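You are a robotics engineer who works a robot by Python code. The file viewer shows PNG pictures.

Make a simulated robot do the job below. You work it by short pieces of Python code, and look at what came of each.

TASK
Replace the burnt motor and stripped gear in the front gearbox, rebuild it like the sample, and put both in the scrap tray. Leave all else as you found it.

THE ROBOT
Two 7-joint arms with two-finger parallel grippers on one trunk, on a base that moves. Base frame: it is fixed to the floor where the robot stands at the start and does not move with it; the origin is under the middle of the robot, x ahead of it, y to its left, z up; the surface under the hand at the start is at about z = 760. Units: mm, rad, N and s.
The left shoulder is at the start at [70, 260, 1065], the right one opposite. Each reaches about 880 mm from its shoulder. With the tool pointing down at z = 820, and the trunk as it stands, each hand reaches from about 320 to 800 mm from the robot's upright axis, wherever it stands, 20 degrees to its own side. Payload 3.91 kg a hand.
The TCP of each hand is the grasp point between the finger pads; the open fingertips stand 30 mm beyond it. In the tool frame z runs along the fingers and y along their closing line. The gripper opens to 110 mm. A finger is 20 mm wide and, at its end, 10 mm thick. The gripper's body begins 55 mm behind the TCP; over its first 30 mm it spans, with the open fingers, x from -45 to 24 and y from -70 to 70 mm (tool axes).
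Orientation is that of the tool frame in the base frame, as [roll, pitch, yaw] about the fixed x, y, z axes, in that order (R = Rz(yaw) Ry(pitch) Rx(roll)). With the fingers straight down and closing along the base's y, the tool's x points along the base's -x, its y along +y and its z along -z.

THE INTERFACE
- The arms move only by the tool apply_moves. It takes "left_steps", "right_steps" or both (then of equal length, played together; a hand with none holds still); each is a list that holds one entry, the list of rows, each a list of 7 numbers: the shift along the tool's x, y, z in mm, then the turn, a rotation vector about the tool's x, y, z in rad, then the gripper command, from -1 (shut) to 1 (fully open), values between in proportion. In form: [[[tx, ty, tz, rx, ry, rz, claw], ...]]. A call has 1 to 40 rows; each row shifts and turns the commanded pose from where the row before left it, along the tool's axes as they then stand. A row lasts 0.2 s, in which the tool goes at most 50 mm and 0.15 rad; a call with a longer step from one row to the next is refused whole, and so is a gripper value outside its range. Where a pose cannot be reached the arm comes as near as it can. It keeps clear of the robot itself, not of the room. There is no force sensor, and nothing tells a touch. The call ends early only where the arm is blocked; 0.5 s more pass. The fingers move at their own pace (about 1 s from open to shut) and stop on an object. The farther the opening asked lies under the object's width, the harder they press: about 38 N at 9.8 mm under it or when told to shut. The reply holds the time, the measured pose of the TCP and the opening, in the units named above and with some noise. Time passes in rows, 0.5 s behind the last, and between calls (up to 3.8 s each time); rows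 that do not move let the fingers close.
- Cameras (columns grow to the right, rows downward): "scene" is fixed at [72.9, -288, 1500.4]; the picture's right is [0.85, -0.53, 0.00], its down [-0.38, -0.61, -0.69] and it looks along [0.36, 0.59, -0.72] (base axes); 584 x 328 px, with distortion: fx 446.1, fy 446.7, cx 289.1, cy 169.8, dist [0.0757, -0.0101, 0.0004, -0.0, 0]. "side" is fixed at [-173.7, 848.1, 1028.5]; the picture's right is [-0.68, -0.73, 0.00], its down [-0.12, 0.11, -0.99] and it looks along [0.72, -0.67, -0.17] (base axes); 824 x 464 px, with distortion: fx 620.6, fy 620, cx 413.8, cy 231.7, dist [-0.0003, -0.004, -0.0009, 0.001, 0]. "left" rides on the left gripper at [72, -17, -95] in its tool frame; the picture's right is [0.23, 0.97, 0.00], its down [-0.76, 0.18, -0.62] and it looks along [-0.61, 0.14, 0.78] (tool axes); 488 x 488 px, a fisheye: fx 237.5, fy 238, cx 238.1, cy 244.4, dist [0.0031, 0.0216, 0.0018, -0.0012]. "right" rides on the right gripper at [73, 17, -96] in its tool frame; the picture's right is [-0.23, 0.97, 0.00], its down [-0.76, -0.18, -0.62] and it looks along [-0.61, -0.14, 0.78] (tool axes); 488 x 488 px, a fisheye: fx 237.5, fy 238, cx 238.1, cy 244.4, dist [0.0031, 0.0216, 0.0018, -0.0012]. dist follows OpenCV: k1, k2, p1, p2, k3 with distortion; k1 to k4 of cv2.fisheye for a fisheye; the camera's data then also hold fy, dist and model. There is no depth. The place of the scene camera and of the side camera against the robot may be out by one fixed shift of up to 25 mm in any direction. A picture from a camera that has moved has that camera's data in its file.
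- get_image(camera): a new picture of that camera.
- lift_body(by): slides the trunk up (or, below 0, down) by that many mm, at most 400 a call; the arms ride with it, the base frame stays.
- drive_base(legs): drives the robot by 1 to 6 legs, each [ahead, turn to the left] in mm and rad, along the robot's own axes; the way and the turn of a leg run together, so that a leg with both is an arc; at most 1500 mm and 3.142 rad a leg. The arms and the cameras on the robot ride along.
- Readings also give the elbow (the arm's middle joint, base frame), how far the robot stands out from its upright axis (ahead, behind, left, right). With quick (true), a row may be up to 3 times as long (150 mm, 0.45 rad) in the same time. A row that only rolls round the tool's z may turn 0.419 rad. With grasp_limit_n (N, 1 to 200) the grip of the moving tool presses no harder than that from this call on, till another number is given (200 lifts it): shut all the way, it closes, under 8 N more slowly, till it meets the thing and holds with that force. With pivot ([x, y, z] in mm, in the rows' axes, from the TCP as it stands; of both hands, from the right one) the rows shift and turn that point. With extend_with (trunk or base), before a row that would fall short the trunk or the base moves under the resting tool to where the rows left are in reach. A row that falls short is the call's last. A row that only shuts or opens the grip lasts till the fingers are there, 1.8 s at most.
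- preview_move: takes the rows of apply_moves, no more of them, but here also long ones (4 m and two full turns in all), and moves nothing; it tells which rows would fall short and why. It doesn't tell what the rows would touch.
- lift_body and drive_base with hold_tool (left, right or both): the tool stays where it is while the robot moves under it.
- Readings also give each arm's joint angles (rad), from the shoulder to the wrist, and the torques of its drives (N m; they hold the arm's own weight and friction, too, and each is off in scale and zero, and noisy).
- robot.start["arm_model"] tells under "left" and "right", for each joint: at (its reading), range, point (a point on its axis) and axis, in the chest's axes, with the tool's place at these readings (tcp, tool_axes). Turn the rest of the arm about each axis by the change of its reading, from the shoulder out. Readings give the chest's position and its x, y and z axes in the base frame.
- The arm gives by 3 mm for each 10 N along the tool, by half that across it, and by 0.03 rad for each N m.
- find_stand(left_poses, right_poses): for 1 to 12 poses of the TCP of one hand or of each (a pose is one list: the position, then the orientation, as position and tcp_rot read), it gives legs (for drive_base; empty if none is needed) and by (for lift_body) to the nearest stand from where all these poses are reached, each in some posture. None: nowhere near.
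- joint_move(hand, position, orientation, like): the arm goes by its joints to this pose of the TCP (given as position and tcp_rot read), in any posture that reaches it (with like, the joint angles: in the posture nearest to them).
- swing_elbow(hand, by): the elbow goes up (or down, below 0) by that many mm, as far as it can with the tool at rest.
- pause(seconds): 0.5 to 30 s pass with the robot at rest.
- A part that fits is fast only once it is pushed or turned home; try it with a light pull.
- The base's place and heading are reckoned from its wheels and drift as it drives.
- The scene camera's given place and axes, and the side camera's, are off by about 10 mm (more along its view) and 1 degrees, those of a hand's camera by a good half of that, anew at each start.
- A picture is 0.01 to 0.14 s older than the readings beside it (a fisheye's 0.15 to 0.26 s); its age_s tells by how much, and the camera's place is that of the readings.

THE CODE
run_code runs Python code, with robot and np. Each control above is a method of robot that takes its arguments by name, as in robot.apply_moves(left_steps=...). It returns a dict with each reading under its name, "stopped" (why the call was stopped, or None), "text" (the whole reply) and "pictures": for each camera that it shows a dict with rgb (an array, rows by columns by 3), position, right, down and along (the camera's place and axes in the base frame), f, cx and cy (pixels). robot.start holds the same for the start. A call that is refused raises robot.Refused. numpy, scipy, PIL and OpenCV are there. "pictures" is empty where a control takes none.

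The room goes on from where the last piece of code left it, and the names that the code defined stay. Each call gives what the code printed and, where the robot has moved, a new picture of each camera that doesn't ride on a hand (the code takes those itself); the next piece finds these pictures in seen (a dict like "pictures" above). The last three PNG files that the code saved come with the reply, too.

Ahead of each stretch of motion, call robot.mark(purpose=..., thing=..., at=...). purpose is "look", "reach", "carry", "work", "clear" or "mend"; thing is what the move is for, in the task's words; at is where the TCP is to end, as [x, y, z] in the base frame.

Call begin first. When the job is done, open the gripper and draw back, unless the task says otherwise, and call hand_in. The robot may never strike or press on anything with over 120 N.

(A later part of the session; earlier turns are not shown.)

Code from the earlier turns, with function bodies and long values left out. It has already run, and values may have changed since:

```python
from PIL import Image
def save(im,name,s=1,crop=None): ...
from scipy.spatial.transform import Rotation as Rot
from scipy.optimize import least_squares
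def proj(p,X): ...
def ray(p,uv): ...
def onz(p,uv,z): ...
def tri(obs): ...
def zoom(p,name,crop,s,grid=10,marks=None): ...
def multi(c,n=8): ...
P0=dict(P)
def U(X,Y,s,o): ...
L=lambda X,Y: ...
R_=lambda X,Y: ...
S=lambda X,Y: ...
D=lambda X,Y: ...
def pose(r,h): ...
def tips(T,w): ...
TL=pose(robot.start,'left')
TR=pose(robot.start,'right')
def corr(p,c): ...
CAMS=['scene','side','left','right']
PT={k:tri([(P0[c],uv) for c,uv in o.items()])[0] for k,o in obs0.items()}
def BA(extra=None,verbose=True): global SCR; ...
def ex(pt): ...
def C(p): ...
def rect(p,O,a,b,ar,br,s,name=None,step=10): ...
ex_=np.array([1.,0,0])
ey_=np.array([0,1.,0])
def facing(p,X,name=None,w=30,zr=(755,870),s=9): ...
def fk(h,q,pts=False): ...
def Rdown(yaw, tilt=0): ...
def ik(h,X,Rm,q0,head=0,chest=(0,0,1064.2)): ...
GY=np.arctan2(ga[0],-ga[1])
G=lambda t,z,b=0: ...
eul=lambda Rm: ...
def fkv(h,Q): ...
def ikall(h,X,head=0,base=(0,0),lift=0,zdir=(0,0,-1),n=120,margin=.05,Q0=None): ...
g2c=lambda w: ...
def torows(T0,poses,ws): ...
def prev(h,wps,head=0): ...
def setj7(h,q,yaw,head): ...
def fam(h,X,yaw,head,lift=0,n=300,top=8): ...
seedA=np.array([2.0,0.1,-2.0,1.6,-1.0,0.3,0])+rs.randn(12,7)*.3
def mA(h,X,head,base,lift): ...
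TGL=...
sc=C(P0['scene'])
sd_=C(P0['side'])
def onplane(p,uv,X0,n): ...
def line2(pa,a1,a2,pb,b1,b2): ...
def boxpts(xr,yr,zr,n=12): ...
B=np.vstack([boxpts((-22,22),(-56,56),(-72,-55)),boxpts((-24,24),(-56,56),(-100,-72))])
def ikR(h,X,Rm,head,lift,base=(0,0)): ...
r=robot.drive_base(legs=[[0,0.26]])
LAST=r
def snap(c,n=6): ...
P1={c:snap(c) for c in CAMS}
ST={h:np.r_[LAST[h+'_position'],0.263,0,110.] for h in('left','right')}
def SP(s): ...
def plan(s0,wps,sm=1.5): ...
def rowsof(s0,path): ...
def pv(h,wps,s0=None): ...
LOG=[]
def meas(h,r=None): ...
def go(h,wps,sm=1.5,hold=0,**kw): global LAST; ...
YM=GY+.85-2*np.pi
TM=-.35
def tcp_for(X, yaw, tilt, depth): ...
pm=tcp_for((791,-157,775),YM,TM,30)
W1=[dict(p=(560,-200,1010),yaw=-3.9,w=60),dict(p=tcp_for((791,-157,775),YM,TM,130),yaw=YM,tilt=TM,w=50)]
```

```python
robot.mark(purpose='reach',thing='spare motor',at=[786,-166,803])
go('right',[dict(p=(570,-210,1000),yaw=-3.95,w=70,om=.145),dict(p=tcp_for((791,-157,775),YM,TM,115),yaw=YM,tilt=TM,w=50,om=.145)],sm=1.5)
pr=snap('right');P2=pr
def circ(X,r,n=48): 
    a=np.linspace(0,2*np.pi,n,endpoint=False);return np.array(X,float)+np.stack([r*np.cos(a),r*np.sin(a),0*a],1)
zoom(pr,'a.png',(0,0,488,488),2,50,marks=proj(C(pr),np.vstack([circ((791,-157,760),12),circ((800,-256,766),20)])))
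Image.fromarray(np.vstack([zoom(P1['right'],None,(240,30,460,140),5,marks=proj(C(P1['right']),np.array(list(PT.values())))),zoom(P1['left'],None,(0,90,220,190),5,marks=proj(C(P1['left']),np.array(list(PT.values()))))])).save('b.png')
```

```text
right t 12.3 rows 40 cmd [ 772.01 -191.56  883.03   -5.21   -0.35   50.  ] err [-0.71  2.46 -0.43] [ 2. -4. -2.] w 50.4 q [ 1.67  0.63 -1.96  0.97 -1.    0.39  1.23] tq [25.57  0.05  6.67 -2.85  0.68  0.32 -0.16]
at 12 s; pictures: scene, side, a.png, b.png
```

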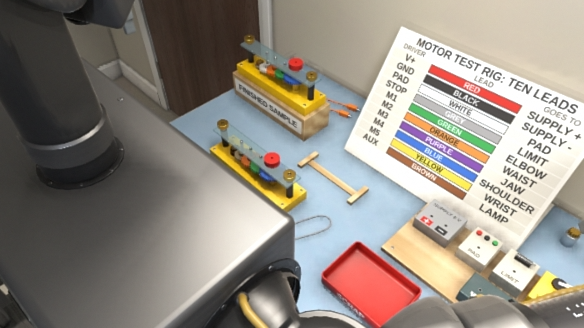

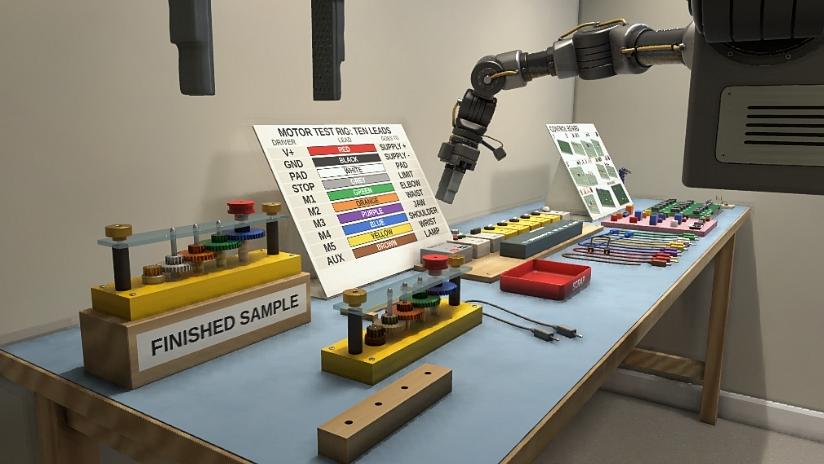

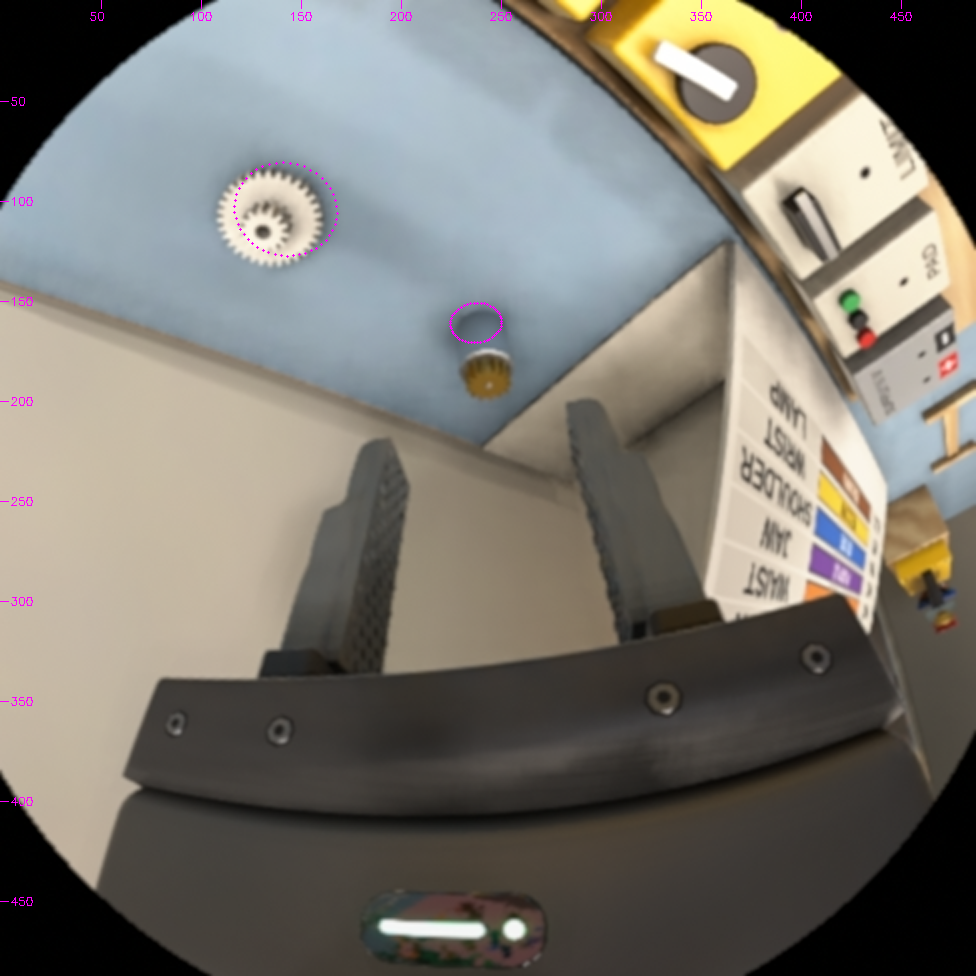

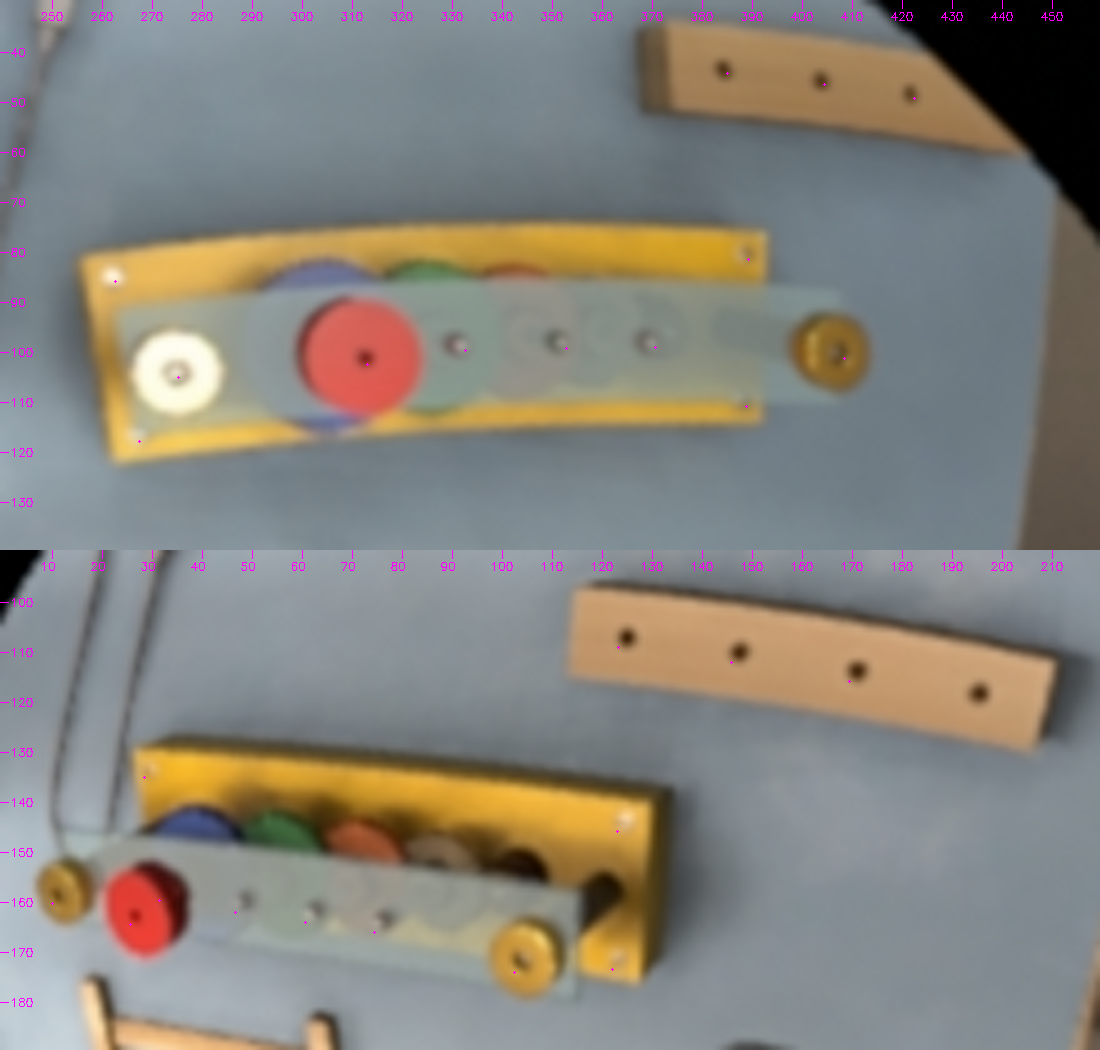

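```python
cp=C(pr)
Image.fromarray(np.hstack([zoom(pr,None,(210,140,275,210),10,5),zoom(pr,None,(100,75,170,145),10,5)])).save('a.png')
Image.fromarray(np.hstack([rect(pr,np.array([791,-157,794.]),-ey_,ex_,(-35,35),(-35,35),10,None,5),rect(pr,np.array([800,-256,766.]),-ey_,ex_,(-35,35),(-35,35),10,None,5)])).save('b.png')
print(cp['position'])
```

```text
[ 709.11 -271.31  936.92]
at 12 s; pictures: a.png, b.png
```

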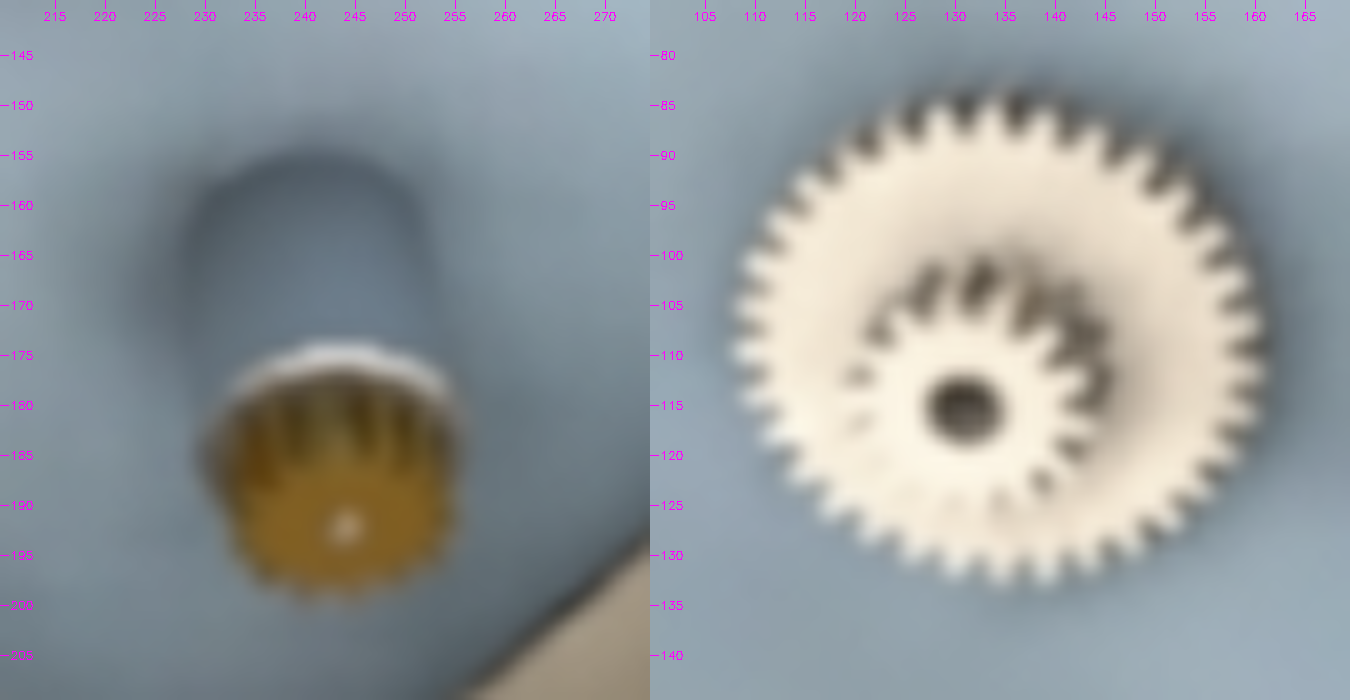

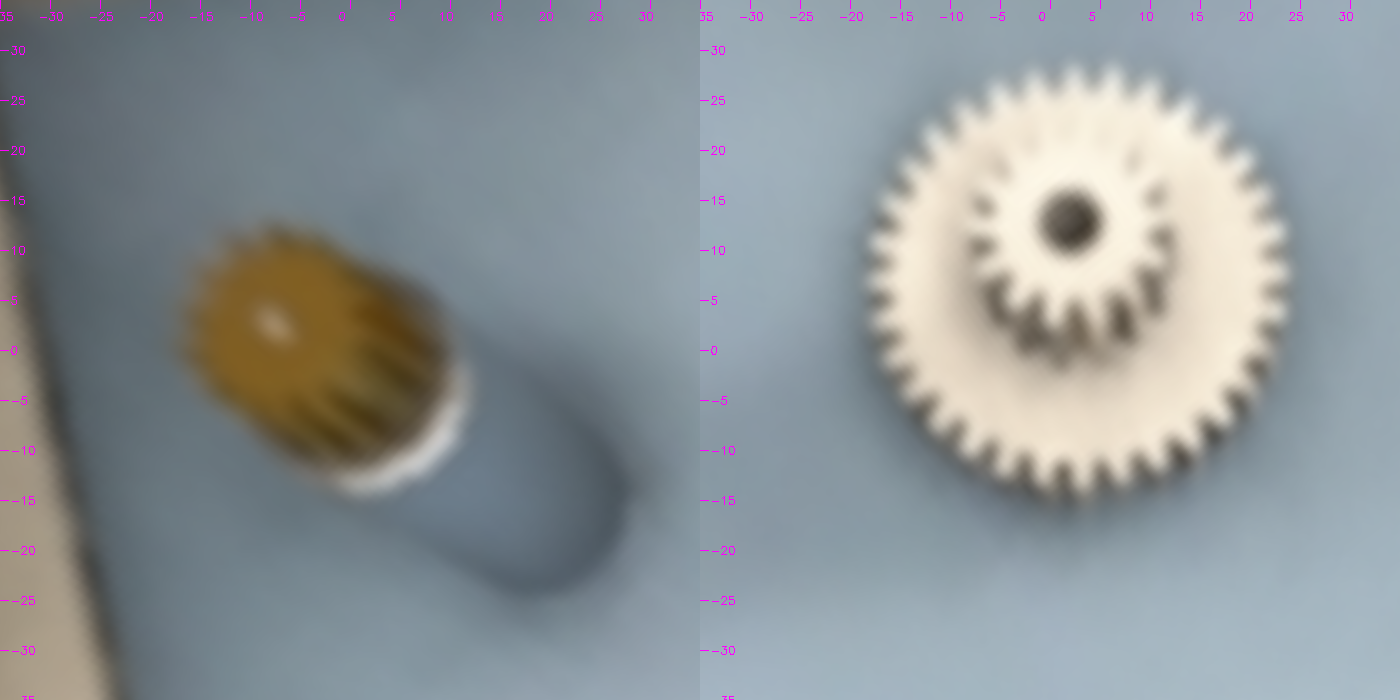

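```python
def fitc(cp,pts,z,r=None):
    X=np.array([onz(cp,np.array(u,float),z)[:2] for u in pts])
    if r is None:
        s=least_squares(lambda x:np.linalg.norm(X-x[:2],axis=1)-x[2],np.r_[X.mean(0),10]);return s.x,np.abs(s.fun).max()
    x0=fitc(cp,pts,z)[0][:2]
    s=least_squares(lambda x:np.linalg.norm(X-x,axis=1)-r,x0);return np.r_[s.x,r],np.abs(s.fun).max()
Zm=lambda X,Y:U(X,Y,10,(210,140))
bot=[Zm(*u) for u in[(186,235),(215,187),(260,160),(315,148),(375,163),(415,200),(430,245)]]
print(fitc(cp,bot,760),fitc(cp,bot,760,12))
for z in(792,794,796,798): print(z,onz(cp,Zm(346,527),z))
top=[Zm(*u) for u in[(232,392),(280,357),(340,342),(400,352),(448,388)]]
for z in (783,785,787): print(z,fitc(cp,top,z,12))
print(onz(cp,(131,115.5),776),onz(cp,(131,115.5),775))
```

```text
(array([ 791.53, -152.54,   11.58]), np.float64(0.24294732382524842)) (array([ 791.93, -152.18,   12.  ]), np.float64(0.38270330253074114))
792 [ 794.7  -147.76  792.  ]
794 [ 793.52 -149.46  794.  ]
796 [ 792.34 -151.17  796.  ]
798 [ 791.16 -152.87  798.  ]
783 (array([ 793.85, -148.79,   12.  ]), np.float64(0.3770344623488171))
785 (array([ 792.88, -150.25,   12.  ]), np.float64(0.417199975833233))
787 (array([ 791.91, -151.7 ,   12.  ]), np.float64(0.4556327629683743))
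[ 806.67 -258.81  776.  ] [ 807.28 -258.74  775.  ]
at 12 s; pictures: none, as the robot has not moved
```

```python
pm=tcp_for((792.5,-154.2,779),YM,TM,21)
robot.mark(purpose='reach',thing='spare motor',at=list(pm))
go('right',[dict(p=tcp_for((792.5,-154.2,779),YM,TM,45),v=25,w=44),dict(p=pm,v=12)])
pr=snap('right');zoom(pr,'a.png',(120,130,360,340),4,20)
```

```text
right t 14.0 rows 7 cmd [ 789.03 -160.51  798.73   -5.21   -0.35   44.  ] err [ 1.57 -1.29 -0.93] [ 4. -1. -0.] w 44.2 q [ 1.49  0.46 -1.99  0.66 -0.88  0.47  1.17] tq [26.93  2.2   4.95 -3.36  0.65  0.21 -0.06]
at 14 s; pictures: scene, side, a.png
```

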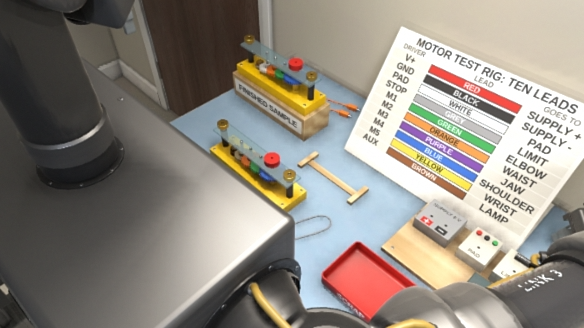

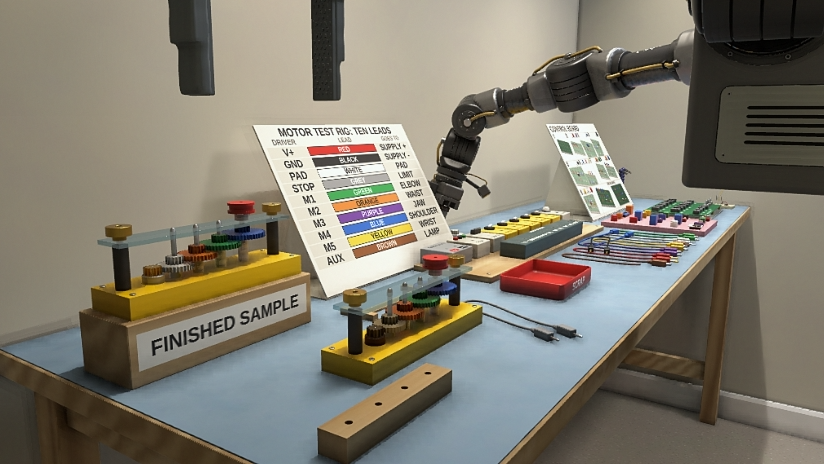

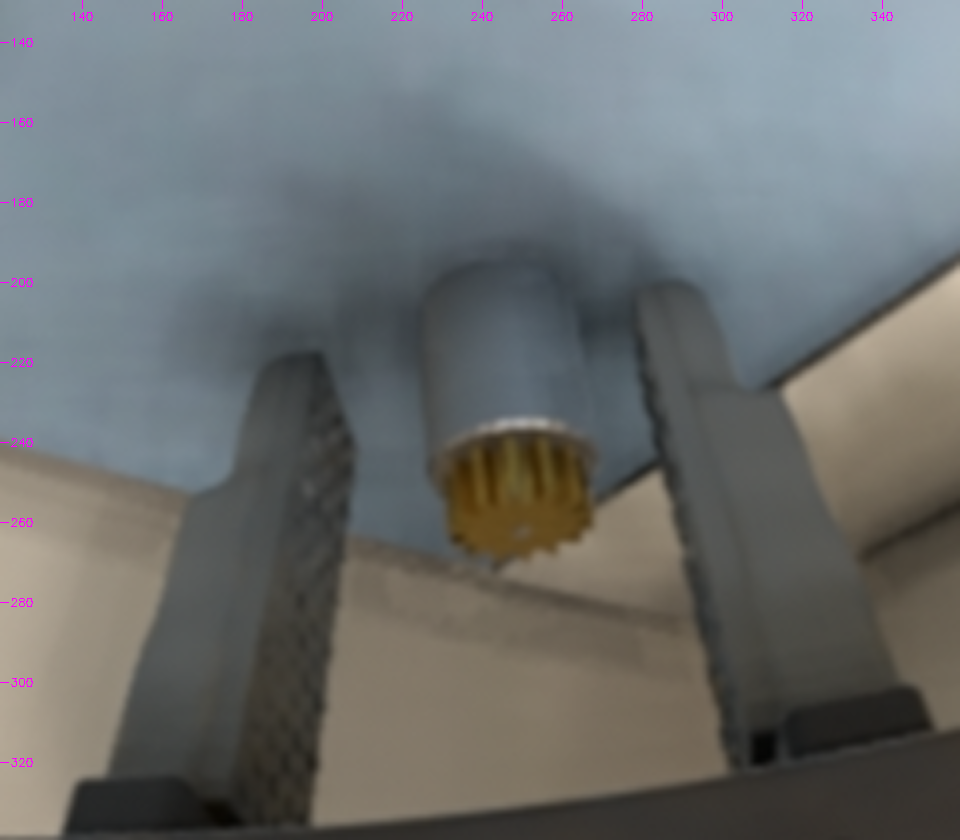

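```python
cp=C(pr);X=onz(cp,U(523,531,4,(120,130)),796.5);print(X,pr['T'][1].T@(X-pr['T'][0]))
Zm=lambda X,Y:U(X,Y,4,(120,130))
c,e=fitc(cp,[Zm(*u) for u in[(424,305),(450,272),(495,259),(545,266),(572,292)]],760,12);print(c,e,pr['T'][1].T@(np.r_[c[:2],779]-pr['T'][0]))
X,e=tri([(cp,Zm(523,531)),(C(P2),U(346,527,10,(210,140)))]);print(X,e)
```

```text
[ 792.85 -151.78  796.5 ] [-8.81  2.85  4.64]
[ 792.4  -151.97   12.  ] 0.4611585842856911 [-2.38  3.14 20.93]
[ 792.12 -152.15  796.89] [array([ 0.7, -0.1]), array([-0.4,  0. ])]
at 14 s; pictures: none, as the robot has not moved
```

```python
A=SP(ST['right'])[1];xh=A[:,0]*[1,1,0];xh/=np.linalg.norm(xh)
go('right',[dict(d=A[:,1]*2.8-xh*2,w=36,n=1),dict(w=0,n=1)],sm=.5,hold=4,grasp_limit_n=20)
pr=snap('right');zoom(pr,'a.png',(120,130,360,340),4,20);ZMOT=ST['right'].copy();PMOT=pr
```

```text
right t 16.3 rows 7 cmd [ 787.54 -157.41  798.73   -5.21   -0.35    0.  ] err [ 1.76 -1.09 -1.23] [3. 1. 0.] w 23.1 q [ 1.49  0.46 -1.98  0.67 -0.88  0.46  1.18] tq [26.43  1.88  4.66 -3.39  0.68  0.33 -0.11]
at 16 s; pictures: scene, side, a.png
```

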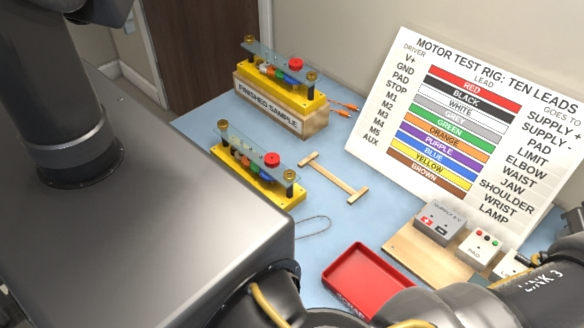

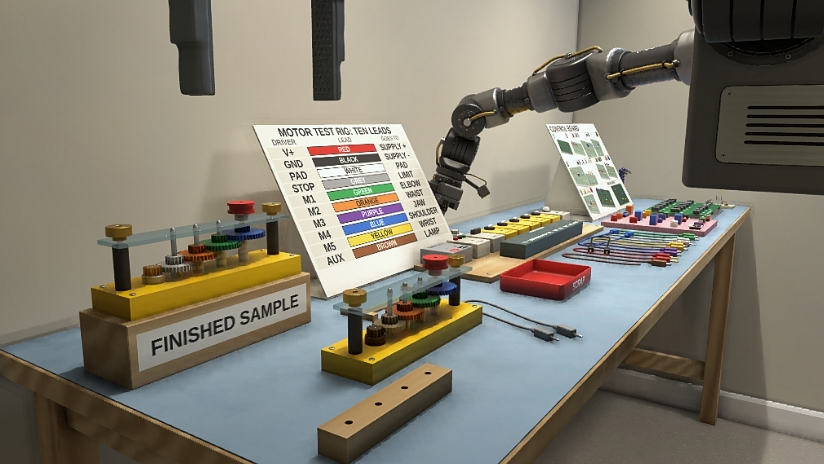

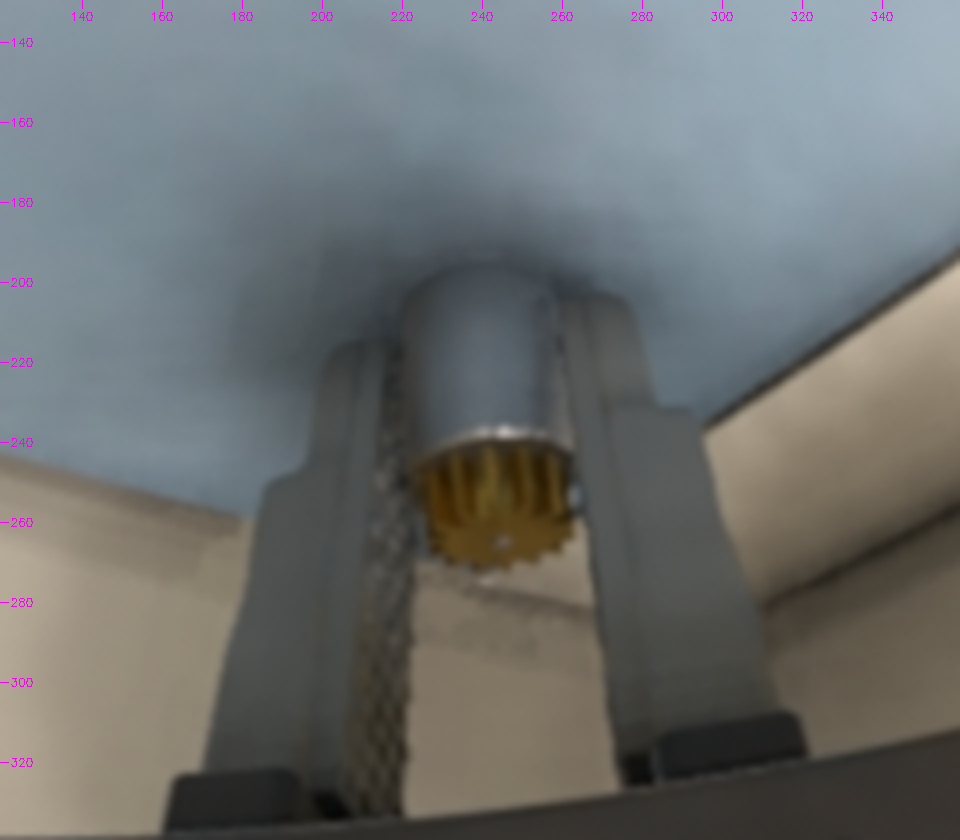

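```python
off=ZMOT[:3]-np.array([792.4-1.7,-152+1.1,760])
SM=np.array([525,93,760.]);pt_=SM+off
W=[dict(d=(-6,-14,60),v=22),dict(p=G(665,890,200),v=40),dict(p=G(430,880,115),v=42),dict(p=pt_+[0,0,35],v=32),dict(p=pt_+[0,0,8],v=16)]
pv('right',W)
robot.mark(purpose='carry',thing='spare motor',at=list(pt_))
go('right',W)
pr=snap('right');zoom(pr,'a.png',(0,0,488,488),2,50)
X=U(503,542,4,(120,130));print(onz(C(PMOT),X,796.7))
```

```text
18 rows: every row is in reach
right t 20.4 rows 18 cmd [521.84  86.49 806.73  -5.21  -0.35   0.  ] err [ 2.76  0.41 -0.83] [ 2.  0. -0.] w 23.1 q [ 1.51  0.3  -1.84  1.76 -1.   -0.32  2.16] tq [21.88  1.39  8.02 -1.12  0.73  0.04 -0.18]
[ 793.31 -148.42  796.7 ]
at 20 s; pictures: scene, side, a.png
```

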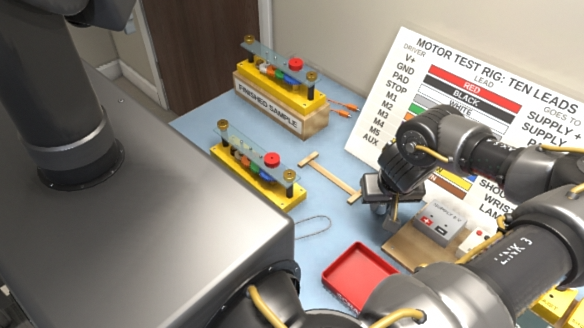

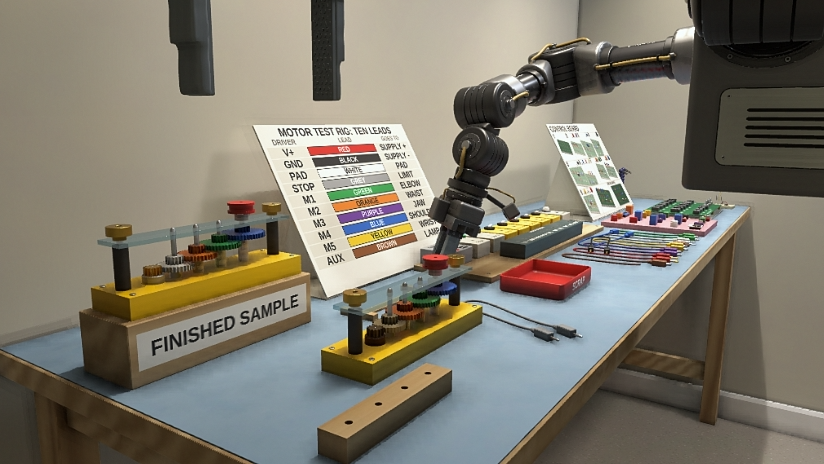

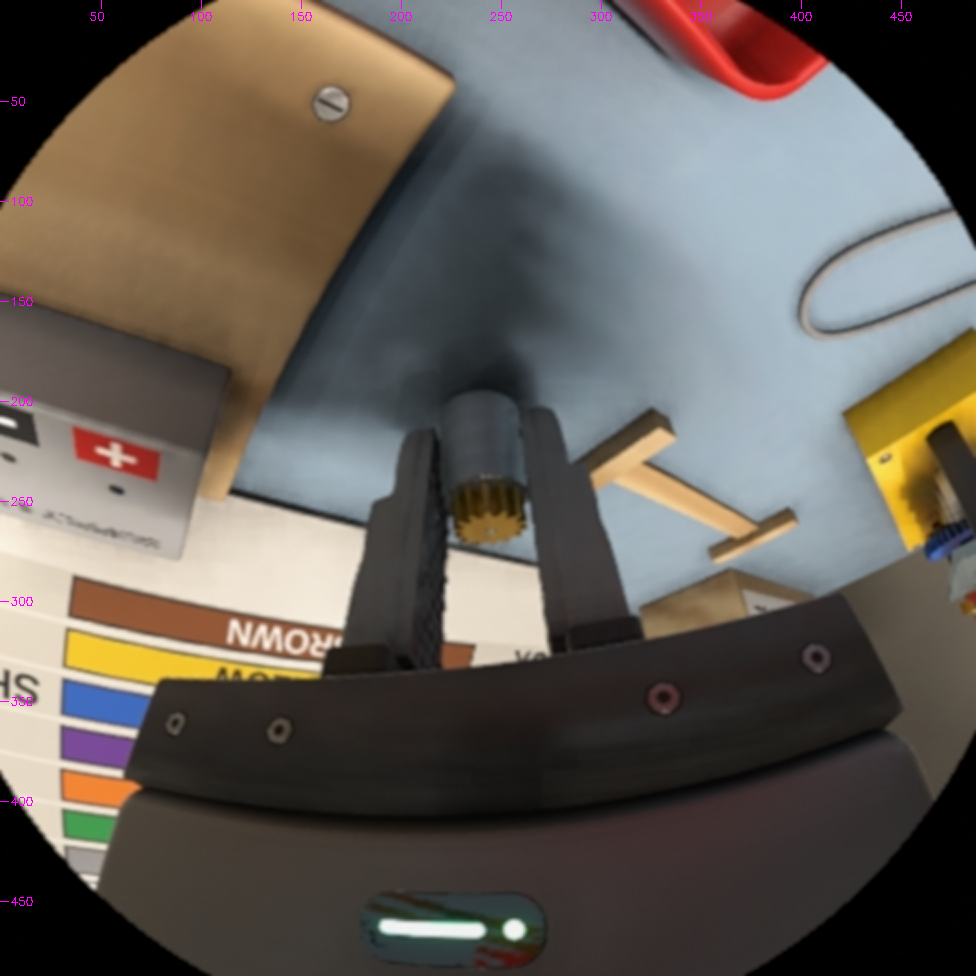

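```python
YG=GY+.3-2*np.pi;TGt=-.28
SG0=np.array([805.5,-258.5,772.5])
W=[dict(d=(-7,-13,48),v=22),dict(p=G(470,880,110),v=42),dict(p=G(720,875,210),yaw=YG,tilt=TGt,v=44),dict(p=tcp_for(SG0,YG,TGt,65),v=30,w=38)]
s0=ST['right'].copy();s0[2]-=8.3
pv('right',W+[dict(p=tcp_for(SG0,YG,TGt,26))],s0)
go('right',[dict(d=(0,0,-8.3),v=5)],sm=1,hold=1)
robot.mark(purpose='clear',thing='spare motor',at=list(ST['right'][:3]+[-7,-13,48]))
go('right',[dict(w=42,n=1)],sm=0)
pr=snap('right');zoom(pr,'a.png',(120,130,360,340),3,20)
```

```text
17 rows: every row is in reach
right t 21.3 rows 4 cmd [521.84  86.49 798.43  -5.21  -0.35   0.  ] err [ 1.26 -0.69 -1.23] [5. 0. 0.] w 23.1 q [ 1.5   0.3  -1.85  1.75 -0.99 -0.33  2.15] tq [21.13  0.38  7.55 -0.12  0.53  0.07 -0.07]
right t 22.1 rows 1 cmd [521.84  86.49 798.43  -5.21  -0.35  42.  ] err [ 1.16 -0.59 -1.53] [5. 0. 0.] w 41.9 q [ 1.5   0.3  -1.85  1.75 -0.99 -0.33  2.15] tq [22.34  0.72  9.05 -1.    0.55  0.07 -0.08]
at 22 s; pictures: scene, side, a.png
```

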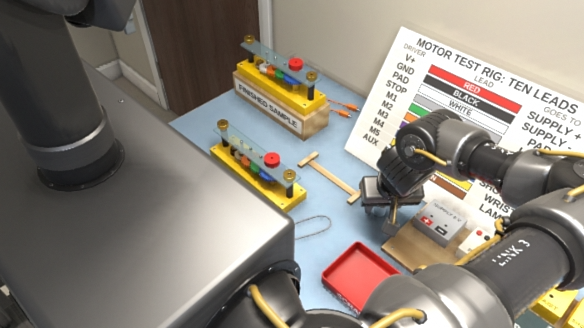

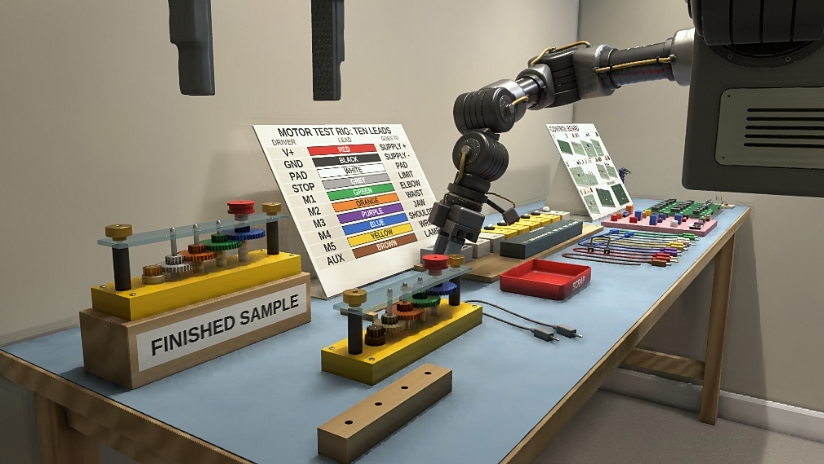

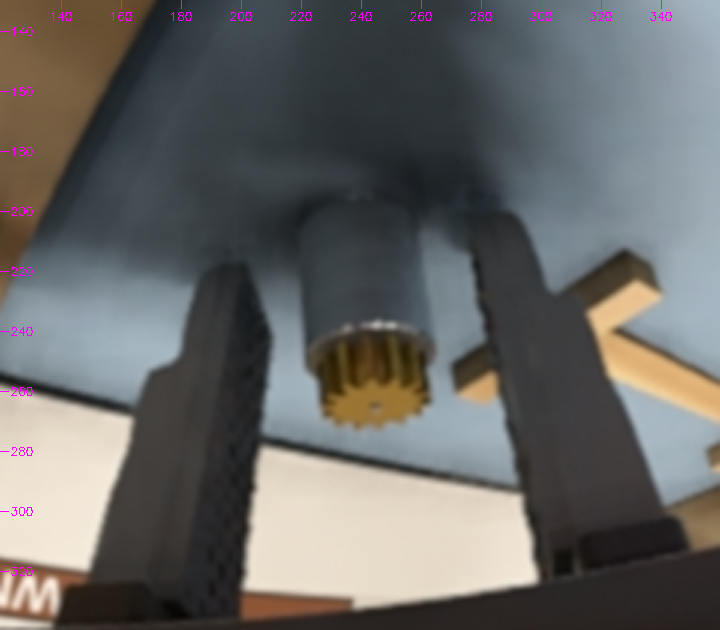

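```python
SMm=onz(C(pr),U(376,407,3,(120,130)),796.7);print('motor at',SMm)
robot.mark(purpose='reach',thing='spare gear',at=list(tcp_for(SG0,YG,TGt,26)))
go('right',W)
pr=snap('right');zoom(pr,'a.png',(160,120,330,290),6,10,marks=proj(C(pr),np.vstack([circ((806.7,-258.8,766),21.3),circ((806.7,-258.8,776),3.2,16)])))
```

```text
motor at [528.8   97.01 796.7 ]
right t 25.8 rows 16 cmd [ 789.9  -267.4   834.97   -5.76   -0.28   38.  ] err [ 0.5  -0.5   0.63] [-1. -1.  2.] w 38.4 q [ 1.58  0.65 -1.98  0.83 -0.98  0.27  1.61] tq [25.16  1.19  5.78 -3.74  0.63  0.07 -0.02]
at 26 s; pictures: scene, side, a.png
```

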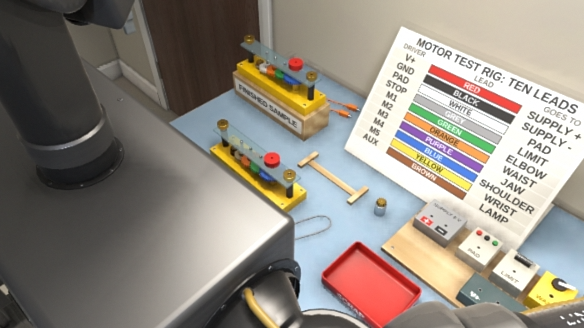

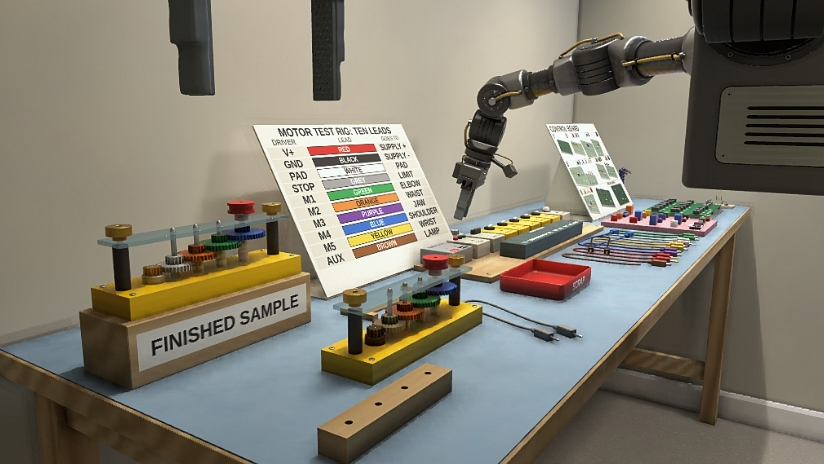

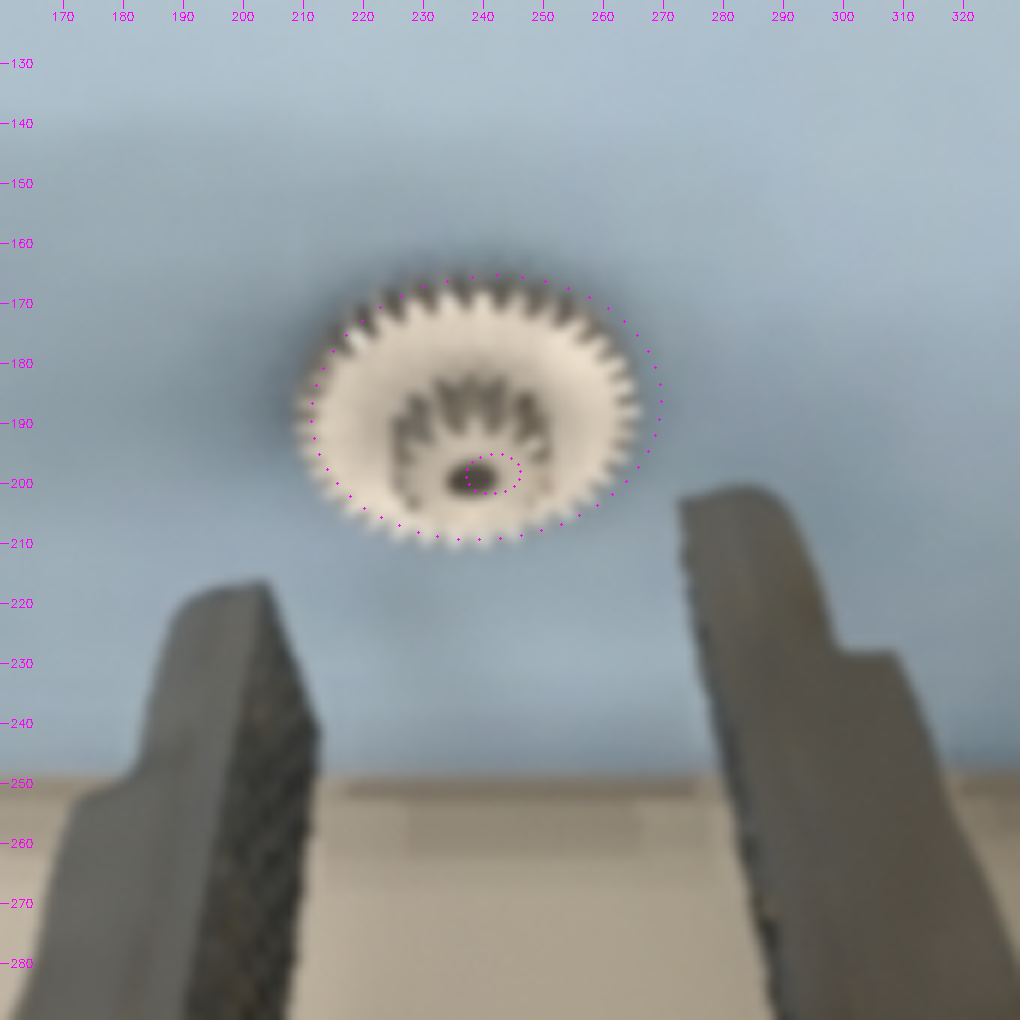

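```python
X=onz(C(pr),U(471,480,6,(160,120)),776);e,a=meas('right');print(X,e)
pg=tcp_for([X[0]-e[0],X[1]-e[1],773.3],YG,TGt,26.6)
robot.mark(purpose='reach',thing='spare gear',at=list(pg))
go('right',[dict(p=pg+[0,0,8],v=14,w=34),dict(p=pg,v=7)])
pr=snap('right');zoom(pr,'a.png',(170,150,320,300),6,10)
```

```text
[ 808.26 -261.    776.  ] [ 0.5  -0.5   0.63]
right t 27.1 rows 5 cmd [ 801.37 -264.14  798.86   -5.76   -0.28   34.  ] err [ 2.03 -0.26  0.24] [-1.  1.  2.] w 34.1 q [ 1.49  0.55 -2.    0.63 -0.93  0.35  1.57] tq [25.68  2.36  4.48 -3.41  0.58  0.07  0.  ]
at 27 s; pictures: scene, side, a.png
```

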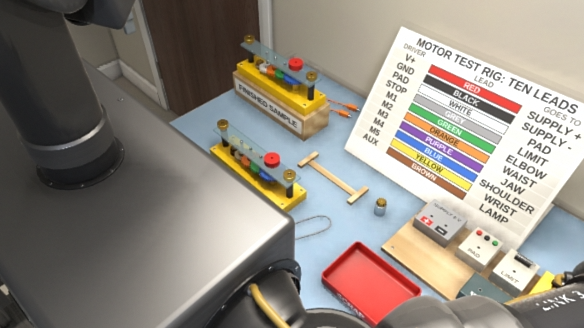

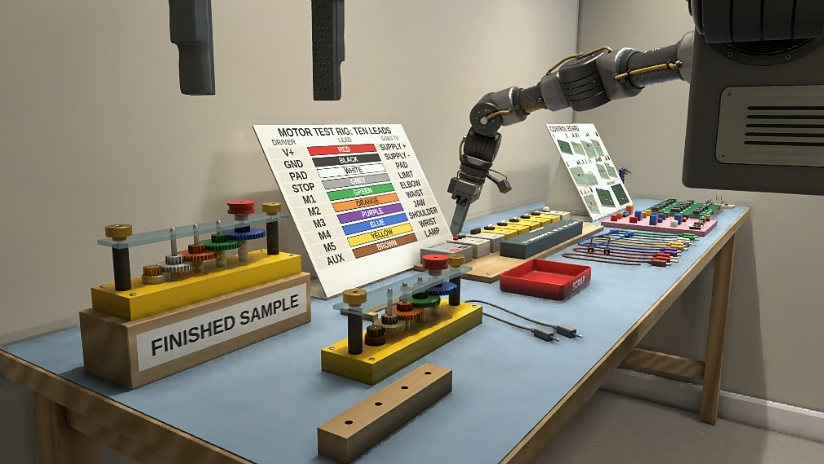

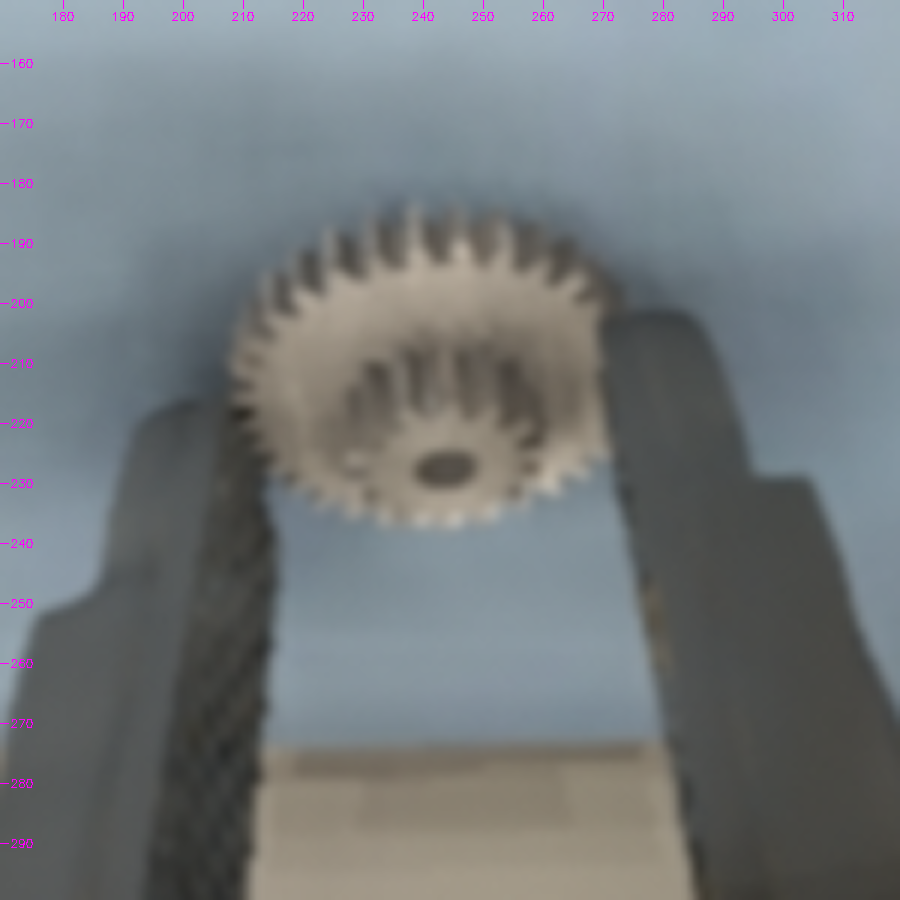

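```python
X=onz(C(pr),U(444,469,6,(170,150)),776);print(X,pr['T'][1].T@(X-pr['T'][0]))
go('right',[dict(w=0,n=1)],sm=0,grasp_limit_n=20)
ZG=ST['right'].copy();p_a=snap('right')
YR=GY+.85-2*np.pi
pt_=tcp_for([462,80,773.3],YR,TGt,26.6)
robot.mark(purpose='carry',thing='spare gear',at=list(pt_))
go('right',[dict(d=(-12,-7,60),v=22),dict(p=G(715,880,200),v=40),dict(p=G(440,865,70),v=44,yaw=YR),dict(p=pt_+[0,0,35],v=32),dict(p=pt_+[0,0,7],v=16)])
pr=snap('right');Image.fromarray(np.hstack([zoom(p_a,None,(170,150,320,300),5,10),zoom(pr,None,(170,150,320,300),5,10)])).save('a.png');zoom(pr,'b.png',(0,0,488,488),2,50)
```

```text
[ 806.96 -260.1   776.  ] [ 1.33  1.97 23.65]
right t 28.2 rows 1 cmd [ 801.37 -264.14  798.86   -5.76   -0.28    0.  ] err [ 0.23 -0.76 -0.16] [-1.  1.  2.] w 15.8 q [ 1.49  0.56 -2.    0.64 -0.93  0.34  1.57] tq [25.76  2.45  4.19 -4.19  0.47  0.12 -0.02]
right t 32.3 rows 19 cmd [458.46  73.56 805.86  -5.21  -0.28   0.  ] err [ 2.64  1.54 -0.96] [-2.  3. -4.] w 15.7 q [ 1.52  0.25 -1.84  1.94 -1.13 -0.36  2.4 ] tq [21.31  1.52  8.41  0.01  0.51 -0.14 -0.05]
at 32 s; pictures: scene, side, a.png, b.png
```

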